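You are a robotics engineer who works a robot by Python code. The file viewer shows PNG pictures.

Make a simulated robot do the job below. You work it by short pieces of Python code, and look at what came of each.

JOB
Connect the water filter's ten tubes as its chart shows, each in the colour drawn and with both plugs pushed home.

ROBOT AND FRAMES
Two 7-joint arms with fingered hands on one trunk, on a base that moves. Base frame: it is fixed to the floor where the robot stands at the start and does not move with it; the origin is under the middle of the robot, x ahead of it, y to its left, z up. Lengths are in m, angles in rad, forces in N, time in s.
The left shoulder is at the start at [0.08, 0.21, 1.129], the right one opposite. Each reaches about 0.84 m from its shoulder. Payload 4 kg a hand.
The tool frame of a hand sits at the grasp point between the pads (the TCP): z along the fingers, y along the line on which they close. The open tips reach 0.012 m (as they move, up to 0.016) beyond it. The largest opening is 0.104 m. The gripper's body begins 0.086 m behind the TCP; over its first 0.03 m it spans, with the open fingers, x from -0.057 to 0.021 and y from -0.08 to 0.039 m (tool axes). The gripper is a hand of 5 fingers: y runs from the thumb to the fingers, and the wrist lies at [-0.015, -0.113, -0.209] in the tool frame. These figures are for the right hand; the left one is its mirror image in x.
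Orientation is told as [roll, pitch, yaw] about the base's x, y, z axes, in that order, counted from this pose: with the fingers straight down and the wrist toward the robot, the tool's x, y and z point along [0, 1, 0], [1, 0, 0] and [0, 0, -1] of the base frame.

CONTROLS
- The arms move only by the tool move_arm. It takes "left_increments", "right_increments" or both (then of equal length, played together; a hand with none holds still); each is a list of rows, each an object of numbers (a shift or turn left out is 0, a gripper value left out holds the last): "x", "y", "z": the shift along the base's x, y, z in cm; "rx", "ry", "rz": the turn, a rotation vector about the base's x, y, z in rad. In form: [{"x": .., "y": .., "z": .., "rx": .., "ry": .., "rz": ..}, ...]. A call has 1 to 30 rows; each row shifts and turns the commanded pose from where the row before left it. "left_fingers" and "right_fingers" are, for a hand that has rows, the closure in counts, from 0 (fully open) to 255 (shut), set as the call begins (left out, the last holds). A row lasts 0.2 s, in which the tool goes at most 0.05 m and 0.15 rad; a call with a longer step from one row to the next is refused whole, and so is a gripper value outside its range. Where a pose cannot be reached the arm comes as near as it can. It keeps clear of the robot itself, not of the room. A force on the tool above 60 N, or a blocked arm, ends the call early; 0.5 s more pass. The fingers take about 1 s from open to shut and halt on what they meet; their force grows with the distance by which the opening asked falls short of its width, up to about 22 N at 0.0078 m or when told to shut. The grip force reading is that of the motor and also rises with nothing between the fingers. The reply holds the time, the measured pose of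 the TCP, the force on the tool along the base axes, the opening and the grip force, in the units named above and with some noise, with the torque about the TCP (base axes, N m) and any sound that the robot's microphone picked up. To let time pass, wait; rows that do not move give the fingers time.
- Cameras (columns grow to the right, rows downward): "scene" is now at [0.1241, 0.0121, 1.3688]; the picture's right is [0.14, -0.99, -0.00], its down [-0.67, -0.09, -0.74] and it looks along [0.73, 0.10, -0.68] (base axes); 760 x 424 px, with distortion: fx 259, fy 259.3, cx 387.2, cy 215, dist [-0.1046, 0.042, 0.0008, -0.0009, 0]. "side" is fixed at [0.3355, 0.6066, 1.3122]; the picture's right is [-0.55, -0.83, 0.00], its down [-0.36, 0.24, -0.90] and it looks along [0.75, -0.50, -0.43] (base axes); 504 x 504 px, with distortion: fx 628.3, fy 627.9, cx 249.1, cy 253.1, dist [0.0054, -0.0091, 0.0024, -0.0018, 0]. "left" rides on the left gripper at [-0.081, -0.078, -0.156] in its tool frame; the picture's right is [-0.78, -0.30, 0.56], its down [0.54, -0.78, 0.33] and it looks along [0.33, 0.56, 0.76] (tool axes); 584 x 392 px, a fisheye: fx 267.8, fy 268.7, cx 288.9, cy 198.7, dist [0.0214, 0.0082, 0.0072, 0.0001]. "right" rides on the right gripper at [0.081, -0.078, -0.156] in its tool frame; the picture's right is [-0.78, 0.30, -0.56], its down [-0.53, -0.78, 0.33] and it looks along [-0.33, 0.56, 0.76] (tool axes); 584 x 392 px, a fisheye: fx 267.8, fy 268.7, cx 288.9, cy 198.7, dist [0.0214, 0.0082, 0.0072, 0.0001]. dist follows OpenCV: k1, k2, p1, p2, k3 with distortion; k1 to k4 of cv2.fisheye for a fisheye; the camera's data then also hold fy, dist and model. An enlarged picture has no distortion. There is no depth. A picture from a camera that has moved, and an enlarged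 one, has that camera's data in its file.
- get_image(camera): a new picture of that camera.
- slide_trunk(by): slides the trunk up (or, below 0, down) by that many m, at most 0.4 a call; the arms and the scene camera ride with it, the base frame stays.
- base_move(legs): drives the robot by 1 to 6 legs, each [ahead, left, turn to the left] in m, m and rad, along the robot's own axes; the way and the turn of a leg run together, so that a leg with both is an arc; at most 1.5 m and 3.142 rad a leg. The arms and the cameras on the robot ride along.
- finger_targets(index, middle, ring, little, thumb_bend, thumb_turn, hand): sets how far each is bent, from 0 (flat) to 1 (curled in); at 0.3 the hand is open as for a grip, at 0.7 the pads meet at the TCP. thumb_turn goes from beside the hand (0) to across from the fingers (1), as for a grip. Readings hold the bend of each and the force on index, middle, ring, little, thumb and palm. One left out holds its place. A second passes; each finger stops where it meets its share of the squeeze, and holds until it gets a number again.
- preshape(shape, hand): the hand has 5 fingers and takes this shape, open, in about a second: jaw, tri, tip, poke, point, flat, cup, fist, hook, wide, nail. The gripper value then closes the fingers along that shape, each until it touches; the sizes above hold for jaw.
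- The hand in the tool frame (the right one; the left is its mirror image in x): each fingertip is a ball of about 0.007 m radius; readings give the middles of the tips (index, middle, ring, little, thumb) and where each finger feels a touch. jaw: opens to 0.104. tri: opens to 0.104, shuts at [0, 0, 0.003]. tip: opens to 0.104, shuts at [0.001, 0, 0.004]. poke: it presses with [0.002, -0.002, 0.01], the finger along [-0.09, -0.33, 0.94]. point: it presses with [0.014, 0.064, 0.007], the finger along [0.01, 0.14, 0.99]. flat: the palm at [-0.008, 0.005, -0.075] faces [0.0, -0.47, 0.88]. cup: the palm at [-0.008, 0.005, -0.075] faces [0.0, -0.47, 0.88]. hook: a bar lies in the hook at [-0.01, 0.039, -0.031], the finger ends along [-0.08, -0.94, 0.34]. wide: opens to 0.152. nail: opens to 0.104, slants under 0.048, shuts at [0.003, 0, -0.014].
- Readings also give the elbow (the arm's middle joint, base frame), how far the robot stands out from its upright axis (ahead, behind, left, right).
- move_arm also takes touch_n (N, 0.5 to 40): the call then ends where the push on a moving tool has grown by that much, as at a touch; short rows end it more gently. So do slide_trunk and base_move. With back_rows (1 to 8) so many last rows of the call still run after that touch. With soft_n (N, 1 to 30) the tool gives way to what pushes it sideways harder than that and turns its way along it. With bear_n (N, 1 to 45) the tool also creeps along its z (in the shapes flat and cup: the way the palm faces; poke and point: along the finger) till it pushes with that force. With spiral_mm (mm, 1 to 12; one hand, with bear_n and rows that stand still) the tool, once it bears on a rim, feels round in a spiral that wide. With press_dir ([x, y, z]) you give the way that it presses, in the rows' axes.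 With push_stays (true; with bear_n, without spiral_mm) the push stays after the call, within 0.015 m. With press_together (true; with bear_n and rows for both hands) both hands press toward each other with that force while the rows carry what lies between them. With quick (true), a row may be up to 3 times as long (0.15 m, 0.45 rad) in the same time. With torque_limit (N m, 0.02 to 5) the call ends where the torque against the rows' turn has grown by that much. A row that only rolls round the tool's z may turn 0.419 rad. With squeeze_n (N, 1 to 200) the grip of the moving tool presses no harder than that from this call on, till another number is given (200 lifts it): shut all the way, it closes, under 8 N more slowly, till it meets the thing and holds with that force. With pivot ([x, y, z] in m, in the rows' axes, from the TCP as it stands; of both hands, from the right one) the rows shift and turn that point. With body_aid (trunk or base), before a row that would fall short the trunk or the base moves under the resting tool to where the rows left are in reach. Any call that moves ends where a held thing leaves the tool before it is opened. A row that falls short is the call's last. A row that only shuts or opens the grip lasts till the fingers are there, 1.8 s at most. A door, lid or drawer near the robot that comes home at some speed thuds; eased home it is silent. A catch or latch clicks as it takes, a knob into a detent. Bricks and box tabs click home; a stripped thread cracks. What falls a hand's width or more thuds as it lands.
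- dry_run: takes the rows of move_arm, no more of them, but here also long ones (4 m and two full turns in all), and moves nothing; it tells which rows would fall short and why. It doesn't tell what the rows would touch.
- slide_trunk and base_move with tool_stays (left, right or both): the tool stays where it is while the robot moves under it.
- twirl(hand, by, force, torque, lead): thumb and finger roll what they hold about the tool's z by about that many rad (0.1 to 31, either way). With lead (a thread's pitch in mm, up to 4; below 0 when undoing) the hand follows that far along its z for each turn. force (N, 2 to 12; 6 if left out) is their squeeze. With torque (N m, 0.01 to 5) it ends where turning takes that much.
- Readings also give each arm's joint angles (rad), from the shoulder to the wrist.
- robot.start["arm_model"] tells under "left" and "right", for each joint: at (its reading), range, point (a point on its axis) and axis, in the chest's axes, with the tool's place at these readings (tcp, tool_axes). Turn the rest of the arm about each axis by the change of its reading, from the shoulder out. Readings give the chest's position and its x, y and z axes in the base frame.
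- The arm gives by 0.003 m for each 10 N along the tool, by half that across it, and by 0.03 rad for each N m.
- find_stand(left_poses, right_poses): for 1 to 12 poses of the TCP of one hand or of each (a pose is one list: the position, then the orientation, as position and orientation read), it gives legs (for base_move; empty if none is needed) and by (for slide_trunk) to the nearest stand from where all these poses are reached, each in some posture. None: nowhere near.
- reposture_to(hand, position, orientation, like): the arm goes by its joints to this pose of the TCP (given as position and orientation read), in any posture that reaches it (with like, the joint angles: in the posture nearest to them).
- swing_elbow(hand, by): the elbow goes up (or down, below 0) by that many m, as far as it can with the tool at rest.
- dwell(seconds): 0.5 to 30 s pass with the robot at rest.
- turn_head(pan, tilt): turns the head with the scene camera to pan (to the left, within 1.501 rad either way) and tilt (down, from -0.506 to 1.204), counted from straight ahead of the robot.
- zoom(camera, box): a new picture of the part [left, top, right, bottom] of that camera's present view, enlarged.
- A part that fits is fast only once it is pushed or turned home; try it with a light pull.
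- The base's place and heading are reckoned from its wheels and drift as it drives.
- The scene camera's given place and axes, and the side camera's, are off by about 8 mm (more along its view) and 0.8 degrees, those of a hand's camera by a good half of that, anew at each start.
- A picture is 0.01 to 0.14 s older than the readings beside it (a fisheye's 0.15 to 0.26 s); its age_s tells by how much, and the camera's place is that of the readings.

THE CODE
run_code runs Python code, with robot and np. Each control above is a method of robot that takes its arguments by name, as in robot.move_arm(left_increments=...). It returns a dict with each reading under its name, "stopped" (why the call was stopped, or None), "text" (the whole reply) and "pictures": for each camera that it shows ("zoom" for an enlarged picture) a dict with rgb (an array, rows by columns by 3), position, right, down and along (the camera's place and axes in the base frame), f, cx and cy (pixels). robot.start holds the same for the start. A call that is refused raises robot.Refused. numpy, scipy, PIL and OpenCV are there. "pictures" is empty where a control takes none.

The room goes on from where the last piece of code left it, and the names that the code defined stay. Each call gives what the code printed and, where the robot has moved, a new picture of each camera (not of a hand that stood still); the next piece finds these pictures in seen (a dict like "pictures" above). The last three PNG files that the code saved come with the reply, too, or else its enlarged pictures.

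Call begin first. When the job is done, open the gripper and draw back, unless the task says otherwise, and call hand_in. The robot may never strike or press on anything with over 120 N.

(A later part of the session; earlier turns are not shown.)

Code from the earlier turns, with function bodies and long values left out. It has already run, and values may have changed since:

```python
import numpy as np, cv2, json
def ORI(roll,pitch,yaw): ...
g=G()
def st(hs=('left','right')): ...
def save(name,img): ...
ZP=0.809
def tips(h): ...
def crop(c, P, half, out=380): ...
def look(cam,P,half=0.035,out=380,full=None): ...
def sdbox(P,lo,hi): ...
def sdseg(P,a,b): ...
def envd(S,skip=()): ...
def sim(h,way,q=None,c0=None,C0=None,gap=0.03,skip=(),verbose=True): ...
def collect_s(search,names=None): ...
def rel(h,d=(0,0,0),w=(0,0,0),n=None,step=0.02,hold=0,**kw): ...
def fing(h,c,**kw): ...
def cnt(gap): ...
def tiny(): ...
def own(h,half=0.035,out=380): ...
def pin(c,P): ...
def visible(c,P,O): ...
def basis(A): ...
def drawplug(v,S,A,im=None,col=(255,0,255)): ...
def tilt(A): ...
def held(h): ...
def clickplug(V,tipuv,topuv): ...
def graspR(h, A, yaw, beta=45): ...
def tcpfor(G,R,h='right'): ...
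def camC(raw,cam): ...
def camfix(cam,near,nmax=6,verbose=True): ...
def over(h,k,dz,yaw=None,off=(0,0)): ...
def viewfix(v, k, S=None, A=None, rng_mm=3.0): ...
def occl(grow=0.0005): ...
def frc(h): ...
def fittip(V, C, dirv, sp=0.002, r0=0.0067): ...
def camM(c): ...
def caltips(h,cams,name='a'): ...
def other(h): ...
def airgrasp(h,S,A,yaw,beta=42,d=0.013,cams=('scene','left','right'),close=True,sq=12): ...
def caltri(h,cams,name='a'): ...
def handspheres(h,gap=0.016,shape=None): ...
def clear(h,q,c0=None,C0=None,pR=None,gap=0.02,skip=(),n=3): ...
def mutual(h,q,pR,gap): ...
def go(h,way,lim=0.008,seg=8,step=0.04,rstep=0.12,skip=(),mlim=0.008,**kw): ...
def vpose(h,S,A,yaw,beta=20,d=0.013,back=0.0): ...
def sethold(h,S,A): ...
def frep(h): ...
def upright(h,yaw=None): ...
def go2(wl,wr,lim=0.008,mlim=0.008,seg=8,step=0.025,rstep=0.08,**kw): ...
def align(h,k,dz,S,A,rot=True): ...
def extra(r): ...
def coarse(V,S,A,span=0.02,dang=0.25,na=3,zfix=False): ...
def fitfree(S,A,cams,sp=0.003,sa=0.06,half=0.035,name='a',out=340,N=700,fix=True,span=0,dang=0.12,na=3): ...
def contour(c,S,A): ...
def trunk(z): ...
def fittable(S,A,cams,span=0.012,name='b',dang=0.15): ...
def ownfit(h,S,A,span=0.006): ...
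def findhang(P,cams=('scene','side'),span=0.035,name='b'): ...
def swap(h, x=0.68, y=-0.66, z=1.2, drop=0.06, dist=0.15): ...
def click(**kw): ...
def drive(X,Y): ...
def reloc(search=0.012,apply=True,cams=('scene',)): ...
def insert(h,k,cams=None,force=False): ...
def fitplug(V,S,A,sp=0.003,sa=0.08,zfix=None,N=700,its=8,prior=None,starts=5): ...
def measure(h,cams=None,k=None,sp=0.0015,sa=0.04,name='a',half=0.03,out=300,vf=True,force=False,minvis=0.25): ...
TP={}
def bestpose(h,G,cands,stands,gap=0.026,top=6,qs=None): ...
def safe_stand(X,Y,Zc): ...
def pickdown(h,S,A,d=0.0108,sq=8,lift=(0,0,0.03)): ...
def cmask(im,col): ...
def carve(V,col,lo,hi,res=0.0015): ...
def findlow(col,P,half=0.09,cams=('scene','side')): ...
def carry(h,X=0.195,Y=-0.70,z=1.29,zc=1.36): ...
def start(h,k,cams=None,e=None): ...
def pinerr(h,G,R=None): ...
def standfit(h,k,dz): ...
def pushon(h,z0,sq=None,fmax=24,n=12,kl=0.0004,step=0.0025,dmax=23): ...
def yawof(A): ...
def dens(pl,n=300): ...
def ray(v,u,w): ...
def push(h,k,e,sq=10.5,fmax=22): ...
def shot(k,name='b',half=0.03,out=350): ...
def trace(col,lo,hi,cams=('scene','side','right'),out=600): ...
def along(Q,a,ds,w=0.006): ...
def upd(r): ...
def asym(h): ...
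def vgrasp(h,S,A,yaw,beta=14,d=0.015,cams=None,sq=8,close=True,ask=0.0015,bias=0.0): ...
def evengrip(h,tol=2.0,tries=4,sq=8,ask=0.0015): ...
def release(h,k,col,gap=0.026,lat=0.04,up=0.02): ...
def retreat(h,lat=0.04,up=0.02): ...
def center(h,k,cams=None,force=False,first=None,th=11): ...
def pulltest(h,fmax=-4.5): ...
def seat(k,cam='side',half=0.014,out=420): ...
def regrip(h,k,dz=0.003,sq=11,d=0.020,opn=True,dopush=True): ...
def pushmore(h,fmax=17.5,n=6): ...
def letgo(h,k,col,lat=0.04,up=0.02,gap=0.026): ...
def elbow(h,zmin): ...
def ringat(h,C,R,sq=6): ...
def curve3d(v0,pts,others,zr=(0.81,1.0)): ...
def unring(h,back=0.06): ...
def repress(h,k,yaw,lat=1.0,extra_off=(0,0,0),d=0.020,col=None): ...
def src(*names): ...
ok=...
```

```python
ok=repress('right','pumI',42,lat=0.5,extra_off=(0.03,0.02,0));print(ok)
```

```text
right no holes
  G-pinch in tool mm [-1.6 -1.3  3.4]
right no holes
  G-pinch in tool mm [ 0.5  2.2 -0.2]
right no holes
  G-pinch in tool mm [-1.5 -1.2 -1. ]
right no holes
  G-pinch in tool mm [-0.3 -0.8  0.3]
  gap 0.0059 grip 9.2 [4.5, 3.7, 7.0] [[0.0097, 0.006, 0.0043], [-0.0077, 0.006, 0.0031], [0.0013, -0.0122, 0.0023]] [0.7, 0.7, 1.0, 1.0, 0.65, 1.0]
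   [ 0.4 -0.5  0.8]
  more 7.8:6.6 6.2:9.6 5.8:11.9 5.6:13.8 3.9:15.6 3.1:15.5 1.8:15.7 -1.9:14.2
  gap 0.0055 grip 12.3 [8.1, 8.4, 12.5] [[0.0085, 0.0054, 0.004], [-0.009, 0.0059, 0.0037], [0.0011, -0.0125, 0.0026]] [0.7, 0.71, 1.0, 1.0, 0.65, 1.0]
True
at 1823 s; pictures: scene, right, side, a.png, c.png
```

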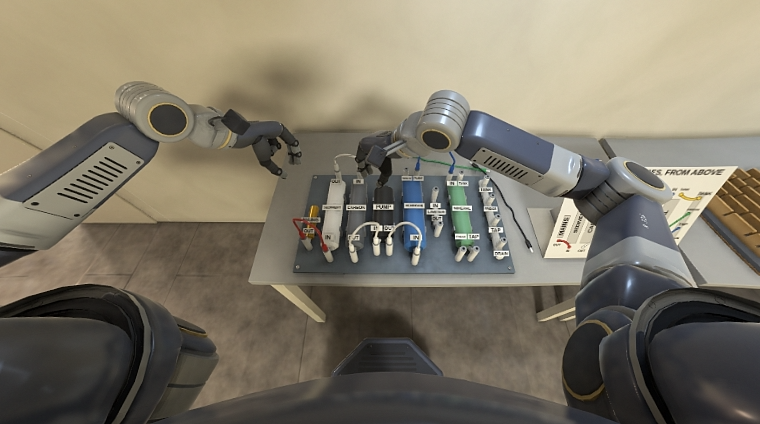

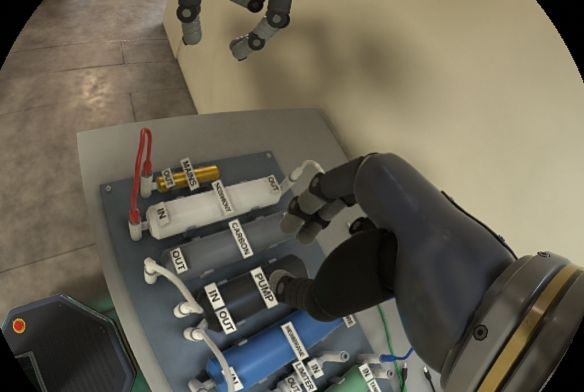

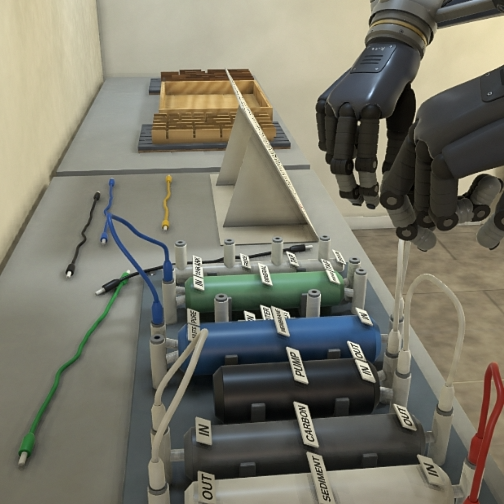

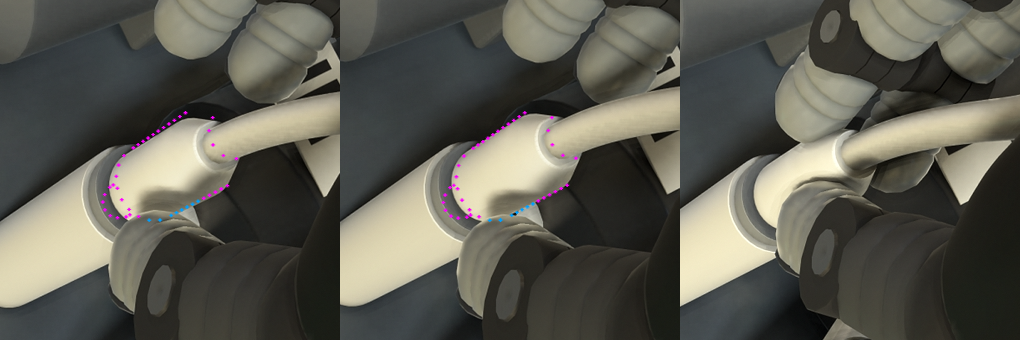

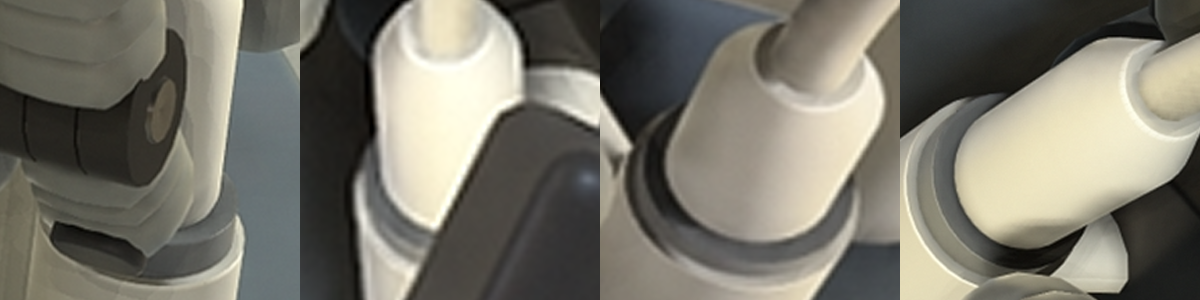

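```python
ok=go('right',([0.52,-0.84,1.16],ORI(10,0,20)),step=0.03)
if ok: ok=repress('left','pumO',-42,lat=0.5,extra_off=(0.03,-0.02,0));print(ok)
save('b',np.hstack([seat(k,c,out=250) for c in ('side',) for k in ('sedO','carI','carO','pumI','pumO','memI')]))
```

```text
G-pinch in tool mm [-0.4  0.8  6.1]
  G-pinch in tool mm [ 0.8 -0.6 -1.8]
  G-pinch in tool mm [-0.3  0.1  0.2]
  gap 0.0005 grip 12.1 [5.7, 8.1, 12.2] [[-0.009, 0.0066, 0.004], [0.0095, 0.0074, 0.005], [-0.0017, -0.0119, 0.0035]] [0.7, 0.7, 1.0, 1.0, 0.68, 1.0]
   [-0.4 -1.   1.2]
  more 7.1:10.2 5.6:12.7 5.1:15.6 5.2:18.3
  gap 0.0013 grip 11.8 [7.8, 10.0, 16.6] [[-0.009, 0.0066, 0.004], [0.0089, 0.006, 0.0046], [-0.001, -0.0107, 0.0028]] [0.7, 0.7, 1.0, 1.0, 0.68, 1.0]
True
at 1858 s; pictures: scene, right, left, side, a.png, c.png, b.png
```

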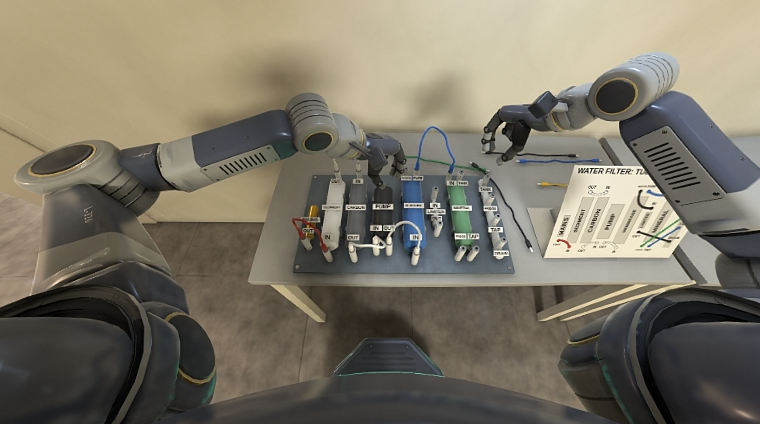

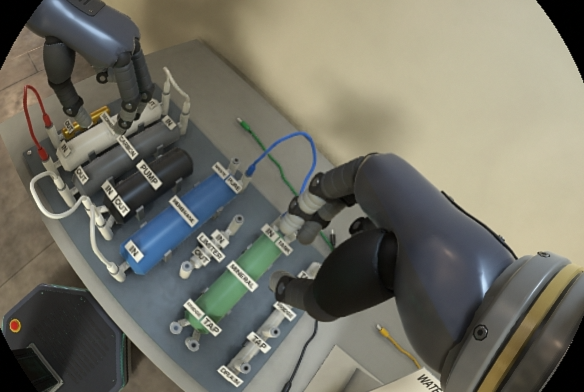

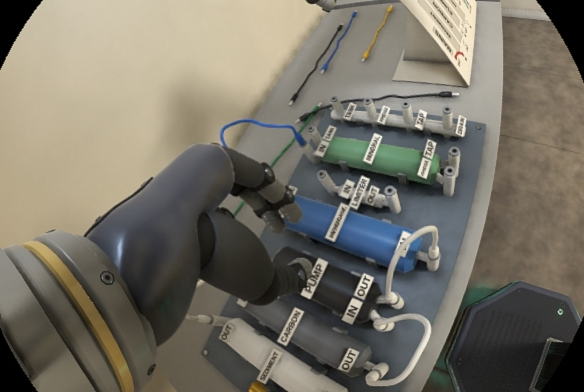

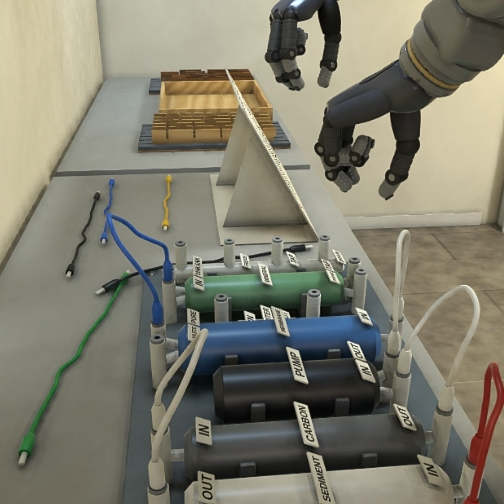

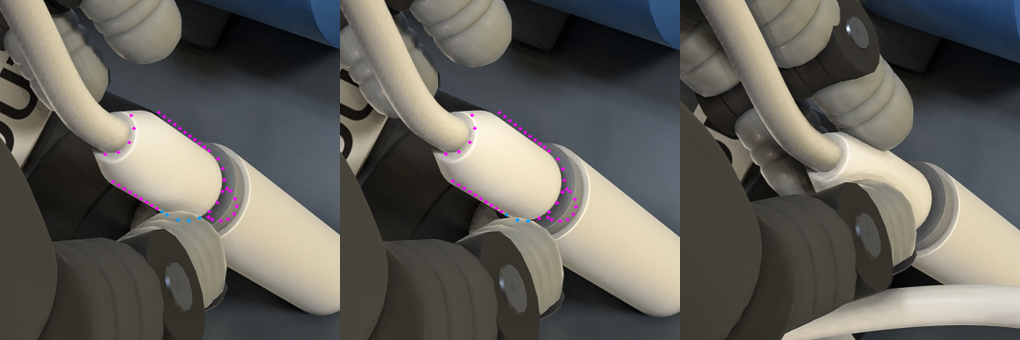

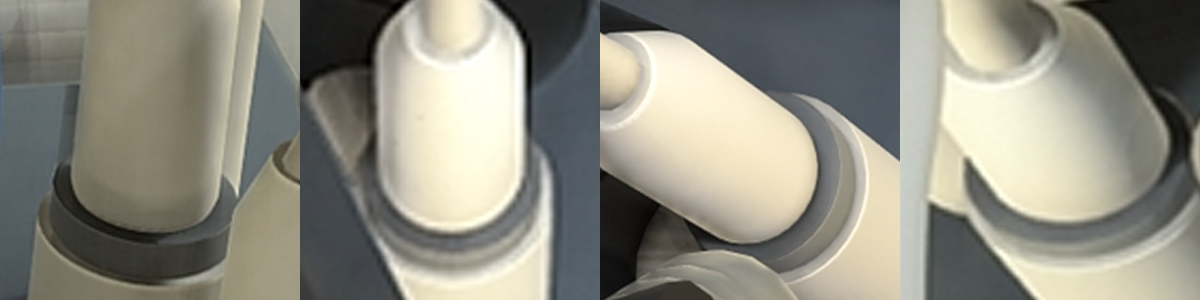

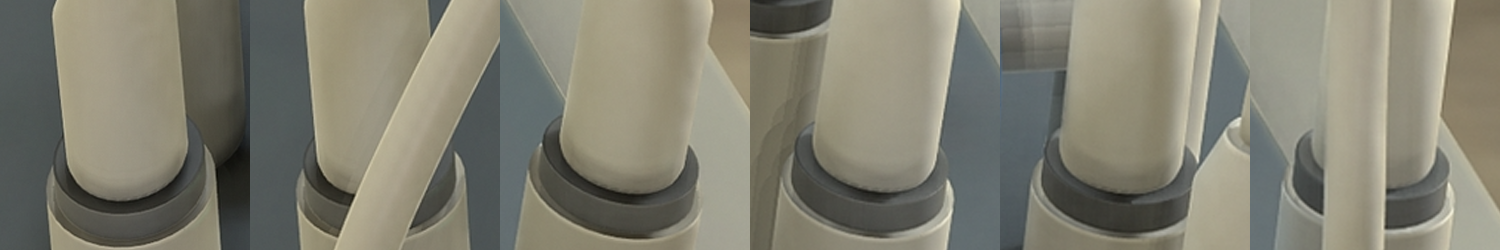

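```python
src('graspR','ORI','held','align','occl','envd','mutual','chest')
print([k for k in robot.start.keys()])
print(robot.start['text'][:1500])
S,A=TP['k1'];print(yawof(A))
for sd in ([0.24,-0.86,1.25],[0.24,-0.92,1.25],[0.24,-0.98,1.25],[0.24,-0.92,1.20]):
    print(sd);bestpose('left',S-A*0.0108,[(0,0,-1),(0,0,-12),(0,-10,-1),(0,-10,-10)],[sd],top=4)
```

```text
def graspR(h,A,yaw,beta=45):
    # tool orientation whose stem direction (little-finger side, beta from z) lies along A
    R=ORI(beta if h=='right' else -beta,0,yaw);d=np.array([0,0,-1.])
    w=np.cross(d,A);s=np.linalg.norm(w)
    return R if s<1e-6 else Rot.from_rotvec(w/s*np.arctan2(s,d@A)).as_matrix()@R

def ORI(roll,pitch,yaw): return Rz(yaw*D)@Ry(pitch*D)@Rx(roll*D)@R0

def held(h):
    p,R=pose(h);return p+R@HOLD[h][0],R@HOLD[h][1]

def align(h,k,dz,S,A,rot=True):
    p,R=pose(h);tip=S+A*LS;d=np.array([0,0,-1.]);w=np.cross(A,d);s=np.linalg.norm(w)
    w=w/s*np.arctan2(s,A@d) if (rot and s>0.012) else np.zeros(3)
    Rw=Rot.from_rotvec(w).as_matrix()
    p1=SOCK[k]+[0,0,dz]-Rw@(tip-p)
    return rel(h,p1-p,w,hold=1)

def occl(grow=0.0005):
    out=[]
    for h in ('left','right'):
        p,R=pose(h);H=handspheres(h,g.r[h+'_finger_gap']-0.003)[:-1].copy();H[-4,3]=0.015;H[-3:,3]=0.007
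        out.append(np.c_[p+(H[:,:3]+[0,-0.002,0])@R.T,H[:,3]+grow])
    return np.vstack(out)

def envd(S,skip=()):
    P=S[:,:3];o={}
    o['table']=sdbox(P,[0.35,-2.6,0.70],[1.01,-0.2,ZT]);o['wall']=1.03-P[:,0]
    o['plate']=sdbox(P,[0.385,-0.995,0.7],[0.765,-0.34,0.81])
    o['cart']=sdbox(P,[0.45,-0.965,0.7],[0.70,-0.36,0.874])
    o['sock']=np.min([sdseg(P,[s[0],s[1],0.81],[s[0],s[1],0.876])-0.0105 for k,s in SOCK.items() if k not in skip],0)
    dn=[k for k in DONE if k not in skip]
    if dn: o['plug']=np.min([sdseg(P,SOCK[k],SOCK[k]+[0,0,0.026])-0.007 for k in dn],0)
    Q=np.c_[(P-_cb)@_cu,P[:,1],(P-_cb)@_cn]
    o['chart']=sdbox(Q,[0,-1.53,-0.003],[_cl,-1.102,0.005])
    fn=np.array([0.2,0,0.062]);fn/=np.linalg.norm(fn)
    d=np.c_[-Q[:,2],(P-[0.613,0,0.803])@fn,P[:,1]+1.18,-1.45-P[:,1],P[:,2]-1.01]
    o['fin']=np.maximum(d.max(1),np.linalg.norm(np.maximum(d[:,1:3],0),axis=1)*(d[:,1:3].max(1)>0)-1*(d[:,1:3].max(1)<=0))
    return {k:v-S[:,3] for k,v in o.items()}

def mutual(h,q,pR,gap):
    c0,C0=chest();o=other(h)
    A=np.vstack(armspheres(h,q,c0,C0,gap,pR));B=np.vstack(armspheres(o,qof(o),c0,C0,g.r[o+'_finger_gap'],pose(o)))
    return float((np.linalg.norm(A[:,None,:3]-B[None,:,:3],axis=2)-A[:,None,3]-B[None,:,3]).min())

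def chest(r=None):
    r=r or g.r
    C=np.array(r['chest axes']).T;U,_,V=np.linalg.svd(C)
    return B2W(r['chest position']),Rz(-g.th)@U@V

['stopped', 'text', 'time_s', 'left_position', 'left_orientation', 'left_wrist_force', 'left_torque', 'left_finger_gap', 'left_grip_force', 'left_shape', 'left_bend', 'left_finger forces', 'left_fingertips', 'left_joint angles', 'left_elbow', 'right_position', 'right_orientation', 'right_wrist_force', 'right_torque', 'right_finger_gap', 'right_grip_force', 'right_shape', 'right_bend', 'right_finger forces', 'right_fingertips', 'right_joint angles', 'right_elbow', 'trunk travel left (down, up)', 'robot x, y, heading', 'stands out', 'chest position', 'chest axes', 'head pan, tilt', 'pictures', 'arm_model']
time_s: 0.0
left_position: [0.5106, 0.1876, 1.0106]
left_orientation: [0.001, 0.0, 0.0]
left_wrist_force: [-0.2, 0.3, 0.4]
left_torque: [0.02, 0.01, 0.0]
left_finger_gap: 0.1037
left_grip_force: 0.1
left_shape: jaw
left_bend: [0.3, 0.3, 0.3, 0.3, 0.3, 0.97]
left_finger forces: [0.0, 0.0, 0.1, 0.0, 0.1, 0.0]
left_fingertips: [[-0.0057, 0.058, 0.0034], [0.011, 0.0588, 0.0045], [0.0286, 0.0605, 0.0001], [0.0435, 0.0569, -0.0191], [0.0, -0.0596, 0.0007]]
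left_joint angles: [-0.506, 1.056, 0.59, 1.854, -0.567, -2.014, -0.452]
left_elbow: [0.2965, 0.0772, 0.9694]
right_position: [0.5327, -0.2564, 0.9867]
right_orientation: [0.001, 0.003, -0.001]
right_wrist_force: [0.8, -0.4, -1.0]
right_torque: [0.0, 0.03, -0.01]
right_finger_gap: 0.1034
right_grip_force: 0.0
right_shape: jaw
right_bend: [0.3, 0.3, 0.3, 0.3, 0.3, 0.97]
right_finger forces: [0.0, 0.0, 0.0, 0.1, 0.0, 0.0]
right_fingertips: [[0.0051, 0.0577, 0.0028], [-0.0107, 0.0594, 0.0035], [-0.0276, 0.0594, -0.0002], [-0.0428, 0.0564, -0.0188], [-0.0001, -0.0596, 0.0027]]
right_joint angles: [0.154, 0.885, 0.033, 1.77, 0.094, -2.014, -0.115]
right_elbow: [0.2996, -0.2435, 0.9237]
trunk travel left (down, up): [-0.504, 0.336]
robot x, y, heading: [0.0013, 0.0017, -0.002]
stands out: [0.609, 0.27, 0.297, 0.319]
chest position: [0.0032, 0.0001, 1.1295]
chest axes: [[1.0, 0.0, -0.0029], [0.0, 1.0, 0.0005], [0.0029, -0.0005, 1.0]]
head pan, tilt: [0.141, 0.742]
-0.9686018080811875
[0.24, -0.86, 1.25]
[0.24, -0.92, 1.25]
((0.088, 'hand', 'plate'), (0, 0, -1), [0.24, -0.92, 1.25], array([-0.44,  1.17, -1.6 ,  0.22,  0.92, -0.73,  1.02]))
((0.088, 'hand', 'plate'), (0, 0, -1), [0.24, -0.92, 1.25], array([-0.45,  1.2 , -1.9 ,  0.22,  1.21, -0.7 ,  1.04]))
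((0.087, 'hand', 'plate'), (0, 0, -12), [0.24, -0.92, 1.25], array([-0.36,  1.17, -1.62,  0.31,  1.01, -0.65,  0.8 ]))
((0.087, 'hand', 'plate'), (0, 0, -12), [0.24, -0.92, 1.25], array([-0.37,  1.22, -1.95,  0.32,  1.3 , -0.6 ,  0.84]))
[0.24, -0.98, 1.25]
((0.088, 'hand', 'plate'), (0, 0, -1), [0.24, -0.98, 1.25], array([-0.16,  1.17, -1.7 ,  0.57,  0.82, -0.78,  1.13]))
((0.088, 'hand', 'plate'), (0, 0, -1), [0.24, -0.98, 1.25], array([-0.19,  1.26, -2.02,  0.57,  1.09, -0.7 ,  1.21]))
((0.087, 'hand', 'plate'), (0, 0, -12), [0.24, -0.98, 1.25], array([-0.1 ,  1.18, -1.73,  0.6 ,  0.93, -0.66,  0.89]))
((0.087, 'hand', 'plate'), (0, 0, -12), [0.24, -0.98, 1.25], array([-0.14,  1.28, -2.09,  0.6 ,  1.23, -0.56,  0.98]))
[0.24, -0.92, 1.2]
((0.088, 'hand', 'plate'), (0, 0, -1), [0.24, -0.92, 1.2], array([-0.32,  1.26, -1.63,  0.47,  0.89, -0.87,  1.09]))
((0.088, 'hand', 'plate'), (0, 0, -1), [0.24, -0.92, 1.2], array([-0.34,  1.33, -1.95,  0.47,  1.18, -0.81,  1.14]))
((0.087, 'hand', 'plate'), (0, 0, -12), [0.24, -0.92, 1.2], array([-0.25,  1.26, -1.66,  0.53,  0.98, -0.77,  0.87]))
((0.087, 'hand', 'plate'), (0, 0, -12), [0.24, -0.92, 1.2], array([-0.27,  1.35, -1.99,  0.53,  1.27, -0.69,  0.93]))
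at 1858 s; pictures: none, as the robot has not moved
```

```python
ok=go2(([0.50,-0.56,1.18],ORI(-5,0,-15)),([0.50,-0.88,1.27],ORI(25,0,15)))
print(ok,safe_stand(0.22,-1.0,1.31),safe_stand(0.22,-1.0,1.25))
if ok and safe_stand(0.22,-1.0,1.31):
    drive(0.03,-1.0);drive(0.22,-1.0);reloc(0.02)
    if safe_stand(0.22,-1.0,1.25): trunk(1.25)
    reloc(0.008)
st('left');st('right')
S,A=fittable(*TP['k1'],['scene','side'])
```

```text
True True True
robot [ 0.0318 -1.008   0.    ] 0.16
robot [ 0.2227 -0.9988  0.    ] 0.1
reloc n 9 shift mm [1.9 0.2] deg -0.13 res 0.17
reloc n 9 shift mm [0.  0.1] deg -0.01 res 0.14
L [ 0.6964 -0.949   1.1252] [ -4.9   0.3 -14.7] F [ 0.6  0.1 -0.8] gap 0.0295 grip 0.0 q [ 0.65  1.75 -1.36  1.9   1.3  -1.31  1.09] elb [ 0.53 -0.6   1.29]
R [ 0.693  -1.2701  1.2151] [25.  -0.3 14.7] F [-0.2  0.6 -0.2] gap 0.0274 grip 0.1 q [ 1.23  1.52 -0.94  1.61  1.83 -1.49  0.32] elb [ 0.39 -1.5   1.22]
table plug [ 0.8889 -1.0084  0.8097] moved [-0.2  0.3  0.7] [ 0.03   1.    -0.008] [52.1, 51.7]
at 1866 s; pictures: scene, right, left, side, b.png
```

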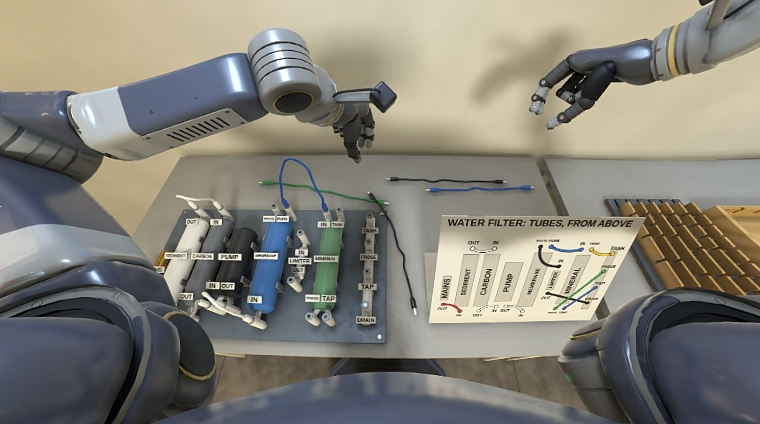

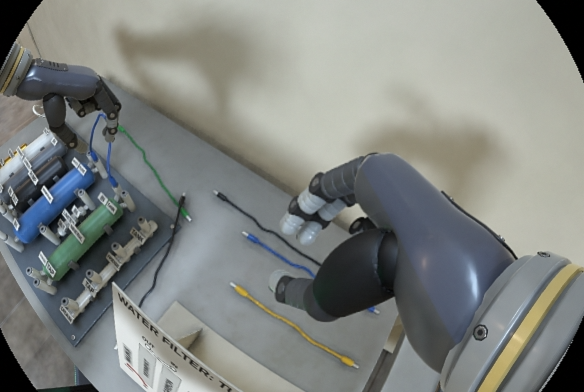

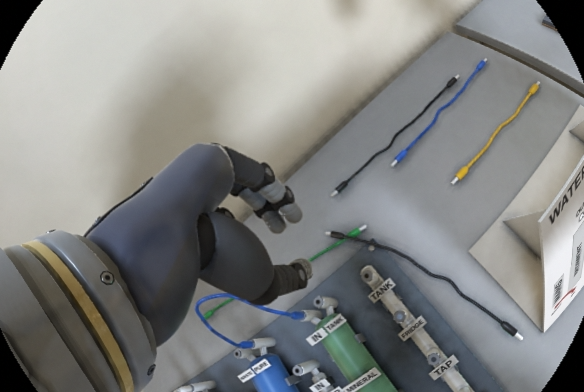

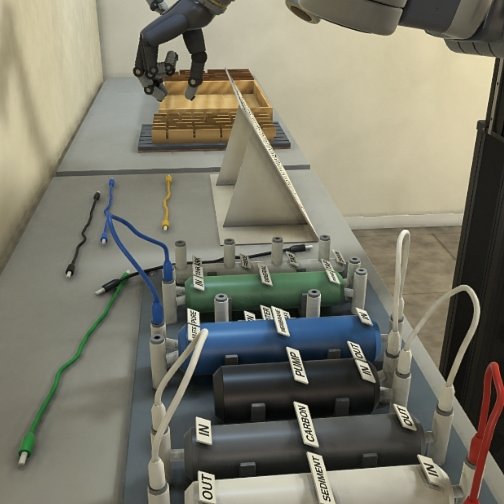

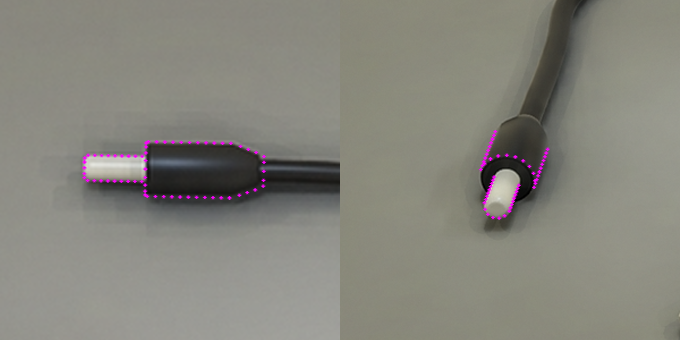

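```python
c=camC(seen['scene'],'scene')
def onz(c,u,v,z=ZP):
    d=ray(c,u,v)[1];return c['position']+d*(z-c['position'][2])/d[2]
for uv in ((386,179),(508,181),(426,189),(534,187),(370,191),(416,314),(258,182),(389,204)): print(uv,onz(c,*uv).round(3))
R=ORI(0,0,yawof(A));T=tcpfor(S-A*0.0108,R,'left')
fing('left',cnt(0.028))
ok=go('left',[(T+[-0.02,0,0.14],R),(T+[0,0,0.02],R)],step=0.03,lim=0.002)
if ok:
    S2,A2=ownfit('left',S,A);save('a',g.ims[0]);pinerr('left',S2-A2*0.0108)
```

```text
(386, 179) [ 0.89  -0.994  0.809]
(508, 181) [ 0.886 -1.414  0.809]
(426, 189) [ 0.848 -1.126  0.809]
(534, 187) [ 0.861 -1.501  0.809]
(370, 191) [ 0.839 -0.942  0.809]
(416, 314) [ 0.453 -1.071  0.809]
(258, 182) [ 0.88  -0.554  0.809]
(389, 204) [ 0.787 -1.004  0.809]
own fit moved [ 2.2 -1.4  0. ] [39.8]
  G-pinch in tool mm [-0.7  0.2 19.8]
at 1871 s; pictures: scene, left, side, a.png
```

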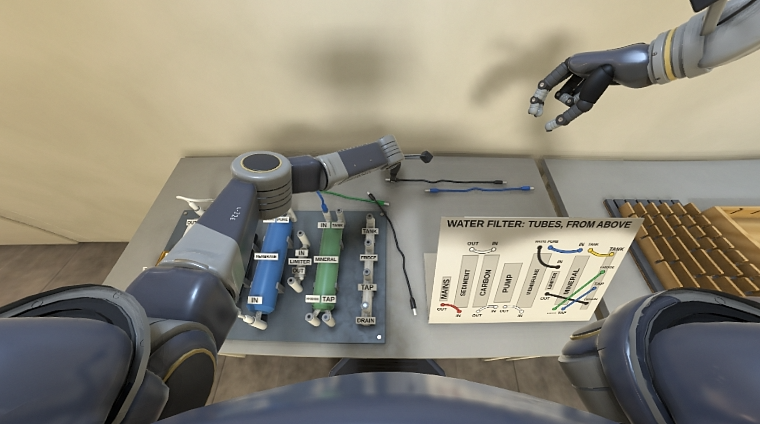

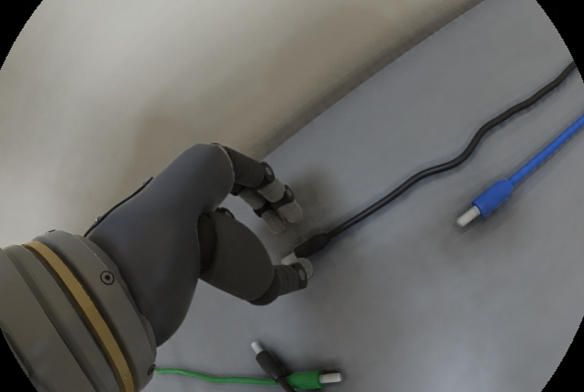

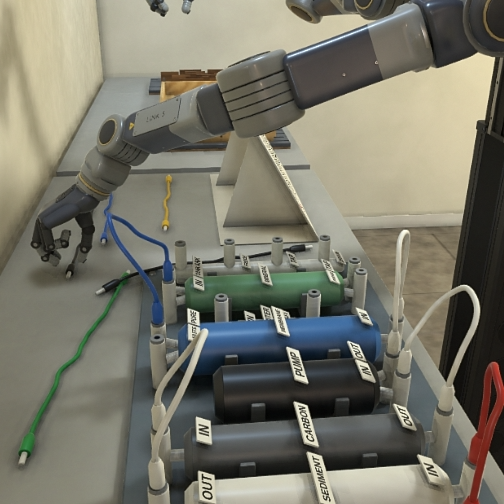

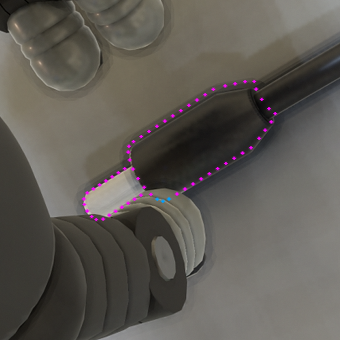

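```python
ok=pickdown('left',S2,A2,d=0.0100);print(ok)
```

```text
own fit moved [-0.1  0.   0. ] [39.6]
  G-pinch in tool mm [ 0.2  0.1 19.8]
STOP stopped in row 8 (left hand): the force on the tool changed by as much as was asked; the commanded pose now lies on the row's line, as far along as the tool got
  touch [ 0.8932 -1.0199  0.8118] [0.0, 0.0, 0.1, 0.0, 1.3, 0.0]
  pinch z 0.8092
  gap 0.0094 grip 7.7 [3.4, 3.9, 7.7] [[-0.0076, 0.0113, 0.0041], [0.0085, 0.0112, 0.0051], [-0.0003, -0.0116, 0.0033]] [0.66, 0.67, 0.98, 0.99, 0.66, 1.0]
  gap 0.0087 grip 7.8 [3.2, 4.4, 7.7] [[-0.0082, 0.0107, 0.004], [0.0077, 0.0107, 0.0038], [-0.0003, -0.0116, 0.0033]] [0.67, 0.67, 1.0, 1.0, 0.67, 1.0]
True
at 1878 s; pictures: scene, left, side, a.png
```

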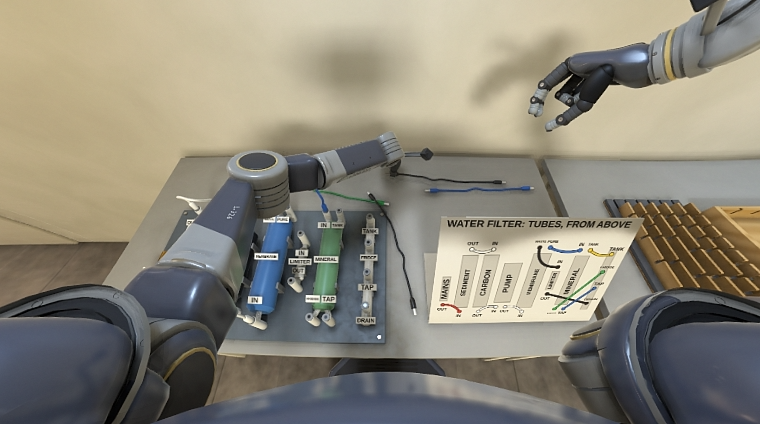

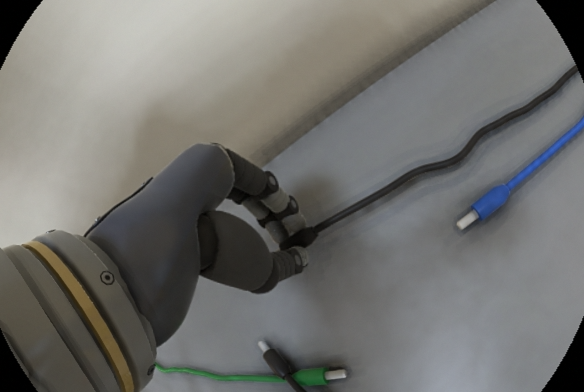

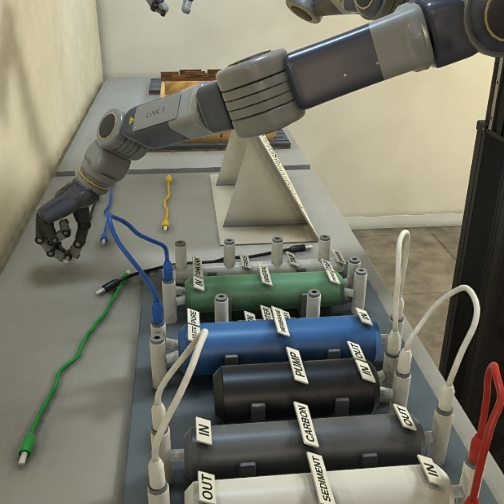

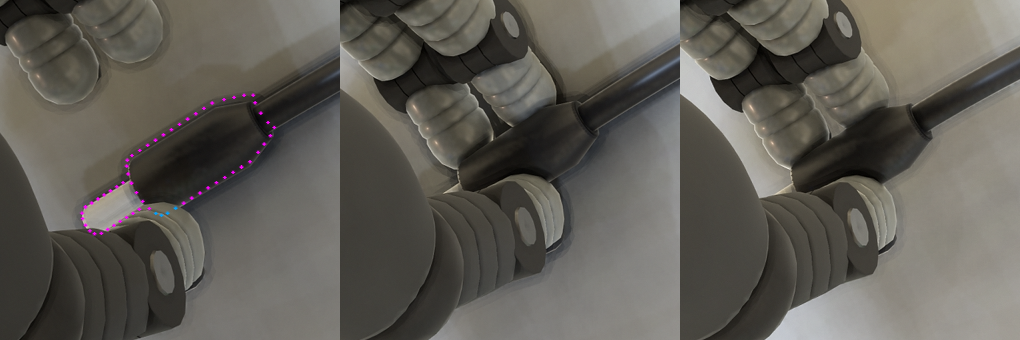

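```python
r=rel('left',[0,0,0.10],n=5);frep('left')
trunk(1.42);frep('left')
ok=go('left',[([0.86,-1.02,1.28],ORI(0,0,0)),([0.72,-1.02,1.40],ORI(0,0,0))],step=0.025);frep('left')
upd(robot.dwell(seconds=2));st('left');st('right')
save('a',own('left',0.035,340)['rgb'])
```

```text
gap 0.0087 grip 8.1 [3.1, 4.4, 7.7] [[-0.0082, 0.0107, 0.004], [0.0077, 0.0107, 0.0038], [-0.0003, -0.0116, 0.0033]] [0.67, 0.67, 1.0, 1.0, 0.67, 1.0]
  gap 0.0087 grip 8.5 [3.2, 4.4, 7.6] [[-0.0082, 0.0107, 0.004], [0.0077, 0.0107, 0.0038], [-0.0003, -0.0116, 0.0033]] [0.67, 0.67, 1.0, 1.0, 0.67, 1.0]
  gap 0.0086 grip 7.3 [3.2, 4.3, 7.4] [[-0.0082, 0.0107, 0.004], [0.0077, 0.0107, 0.0038], [0.0004, -0.013, 0.0027]] [0.67, 0.67, 1.0, 1.0, 0.67, 1.0]
L [ 0.7212 -1.0203  1.4013] [-0.1  0.1 -0.2] F [ 0.3  0.1 -0.7] gap 0.0087 grip 8.1 q [ 0.21  1.98 -1.29  1.49  1.33 -1.7   1.26] elb [ 0.57 -0.72  1.53]
R [ 0.6936 -1.2712  1.3851] [25.  -0.3 14.7] F [-0.3 -0.4  0.3] gap 0.0274 grip 0.0 q [ 1.24  1.52 -0.94  1.62  1.82 -1.48  0.32] elb [ 0.38 -1.5   1.39]
at 1890 s; pictures: scene, right, left, side, a.png
```

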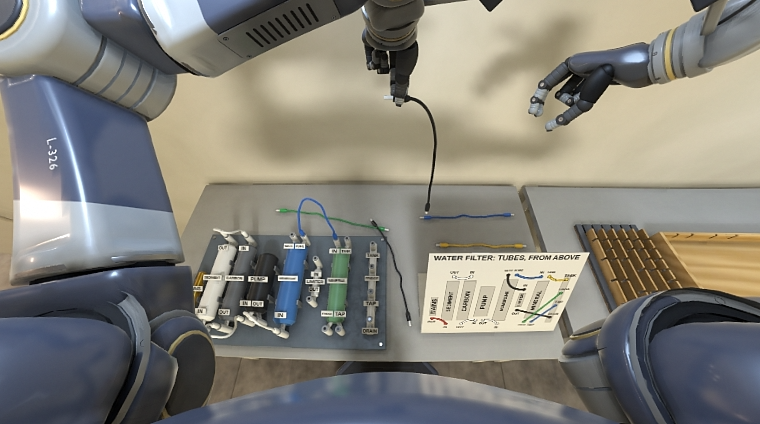

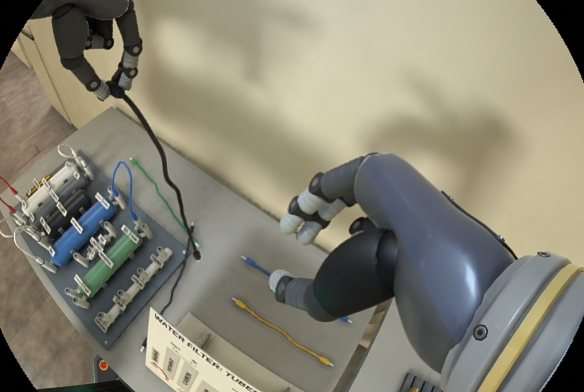

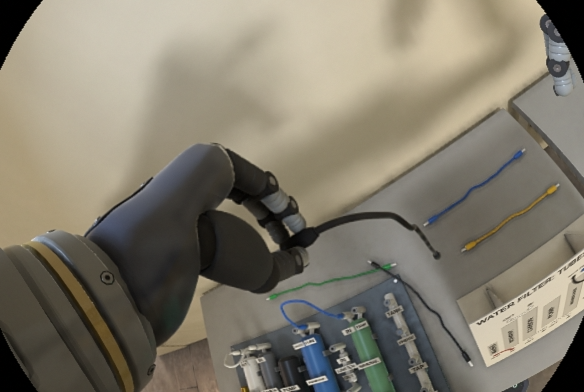

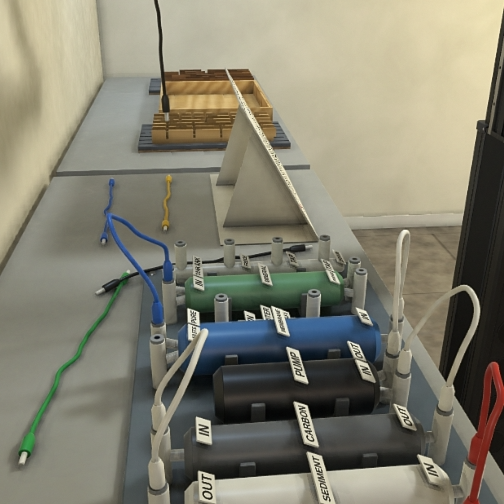

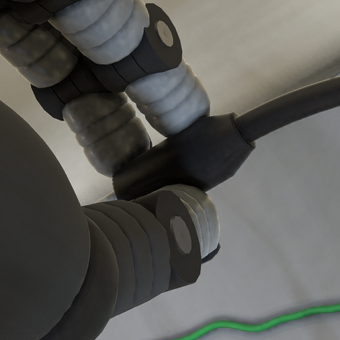

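```python
P0=click(scene=(427,210),side=(165,108),right=(197,255))
print(safe_stand(0.19,-0.72,1.42))
drive(0.19,-0.72);frep('left');reloc(0.02)
upd(robot.dwell(seconds=2));st('left');st('right')
P=P0+[-0.03,0.28,0]
S,A=findhang(P)
```

```text
click [ 0.7123 -1.1079  1.0667] [0.0037, 0.0015, 0.0026]
True
robot [ 0.1913 -0.7238  0.    ] -0.04
  gap 0.0082 grip 8.1 [3.3, 3.7, 7.1] [[-0.0082, 0.0107, 0.004], [0.009, 0.0111, 0.0034], [0.001, -0.012, 0.0024]] [0.67, 0.68, 1.0, 1.0, 0.67, 1.0]
reloc n 9 shift mm [ 0.3 -1.1] deg -0.11 res 0.21
L [ 0.6891 -0.7446  1.399 ] [ 0.   0.1 -0.1] F [-0.5 -0.  -0.8] gap 0.0082 grip 7.8 q [ 0.21  1.98 -1.29  1.49  1.33 -1.7   1.26] elb [ 0.54 -0.44  1.54]
R [ 0.6601 -0.9959  1.3842] [25.1 -0.3 14.8] F [-0.3 -0.1 -0.4] gap 0.0274 grip 0.0 q [ 1.24  1.52 -0.94  1.62  1.82 -1.48  0.32] elb [ 0.35 -1.23  1.39]
free [ 0.6839 -0.8205  1.0593] moved [ 1.6  7.3 -7.4] axis [-0.011  0.028 -1.   ] [44.1, 47.0] t 1896.7
at 1897 s; pictures: scene, right, left, side, b.png
```

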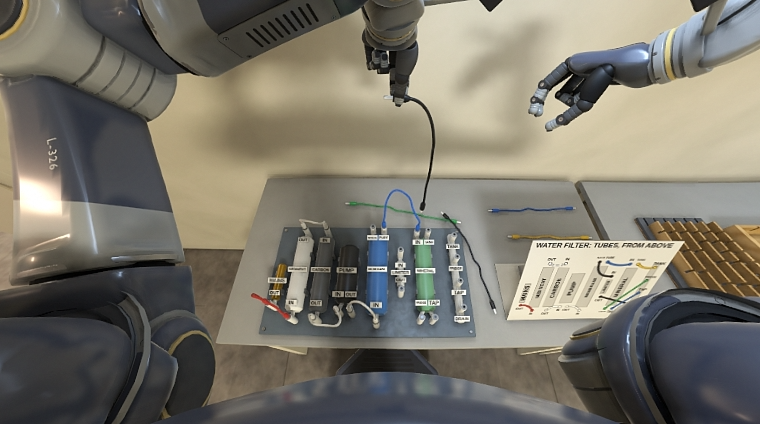

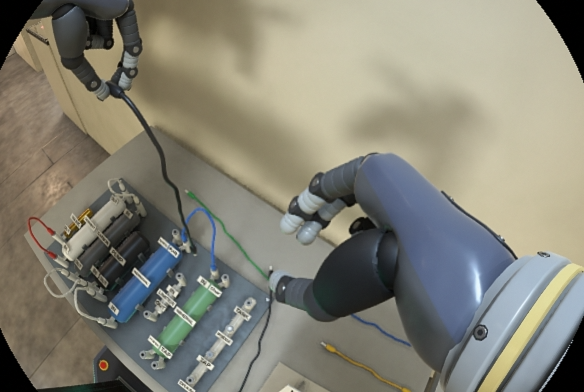

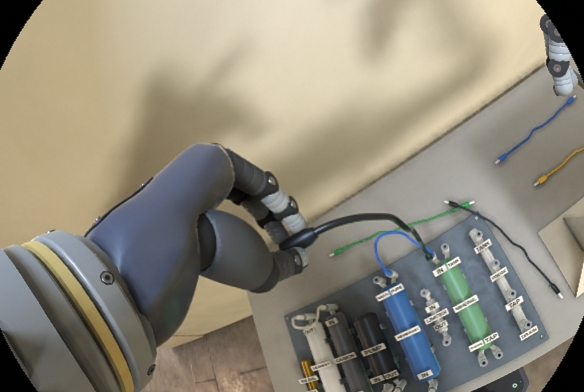

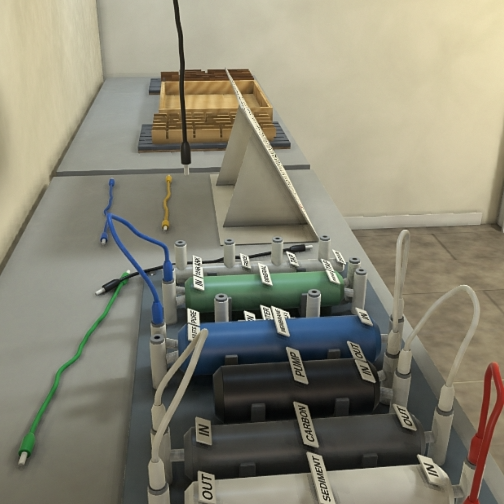

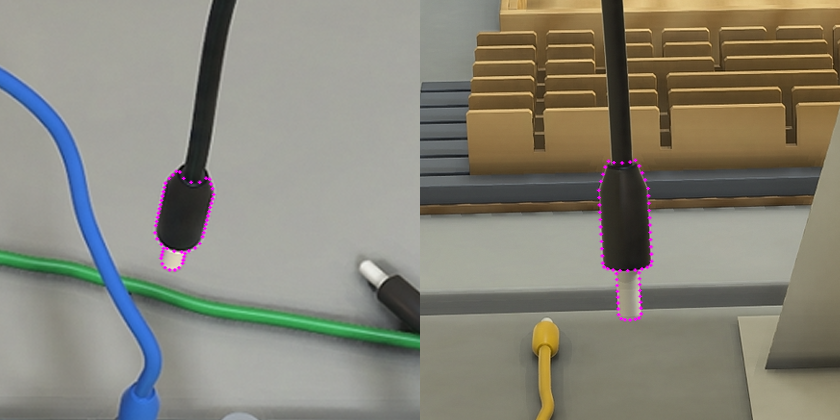

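```python
trunk(1.38);rel('left',[-0.04,0.05,-0.005],n=6);frep('left')
ok=go('right',([0.63,-0.92,1.10],ORI(16,0,28)),step=0.03)
upd(robot.dwell(seconds=2))
S,A=findhang(S+[-0.04,0.05,-0.045],span=0.015)
print(sim('right',[vpose('right',S,A,28,16,0.015,0.04),vpose('right',S,A,28,16,0.015)]))
if ok: ok=vgrasp('right',S,A,28,beta=16);print(ok)
```

```text
gap 0.0062 grip 8.1 [3.3, 3.7, 7.1] [[-0.0078, 0.0093, 0.004], [0.0077, 0.0116, 0.005], [0.001, -0.012, 0.0024]] [0.68, 0.67, 1.0, 1.0, 0.68, 1.0]
free [ 0.6494 -0.783   1.0141] moved [  5.5 -12.5  -0.2] axis [ 0.011 -0.017 -1.   ] [42.2, 39.5] t 1905.1
r [ 0.672 -0.818  1.032] ok [ 0.95  0.89 -1.57  1.7   0.97 -0.97  0.3 ] elb [ 0.39 -1.14  1.19] [('tips-plug', 0.104), ('hand-plug', 0.124), ('tips-sock', 0.135)]
r [ 0.653 -0.782  1.032] ok [ 0.89  0.85 -1.59  1.76  0.84 -0.99  0.43] elb [ 0.4  -1.13  1.18] [('tips-plug', 0.109), ('hand-plug', 0.127), ('tips-sock', 0.136)]
[ 0.889   0.8487 -1.5883  1.7602  0.8422 -0.9929  0.4347]
free [ 0.6492 -0.783   1.0141] moved [-0.2  0.  -0.1] axis [ 0.003 -0.02  -1.   ] [42.7, 12.0, 35.9] t 1906.9
free [ 0.6489 -0.7822  1.0151] moved [-0.2  0.8  1.1] axis [-0.004 -0.022 -1.   ] [47.3, 13.6, 36.6] t 1908.4
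  G-pinch in tool mm [ 1.7 -2.  -1. ]
free [ 0.6484 -0.7812  1.0144] moved [-0.5  1.  -0.7] axis [-0.001 -0.009 -1.   ] [46.4, 25.2, 36.8] t 1909.0
  G-pinch in tool mm [ 1.  -1.8  0.4]
free [ 0.6484 -0.7812  1.0144] moved [-0.   0.  -0.1] axis [-0.002 -0.012 -1.   ] [46.8, 25.4, 36.8] t 1909.4
  G-pinch in tool mm [-0.1 -0.1  1.1]
  gap 0.0069 grip 7.7 [3.4, 4.2, 6.5] [[0.009, 0.0107, 0.0039], [-0.0089, 0.0101, 0.0044], [0.0011, -0.0108, 0.0021]] [0.68, 0.68, 1.0, 1.0, 0.67, 1.0]
  asym -0.3
right tilt [-6.6  3.1] inhand [-1.1 -0.8 17.6] [-0.16 -0.07  0.99] {'scene': 38.3, 'right': 20.5, 'left': 7.9, 'side': 30.0} [ 0.6471 -0.7782  0.9991] 
True
at 1913 s; pictures: scene, right, left, side, b.png, a.png
```

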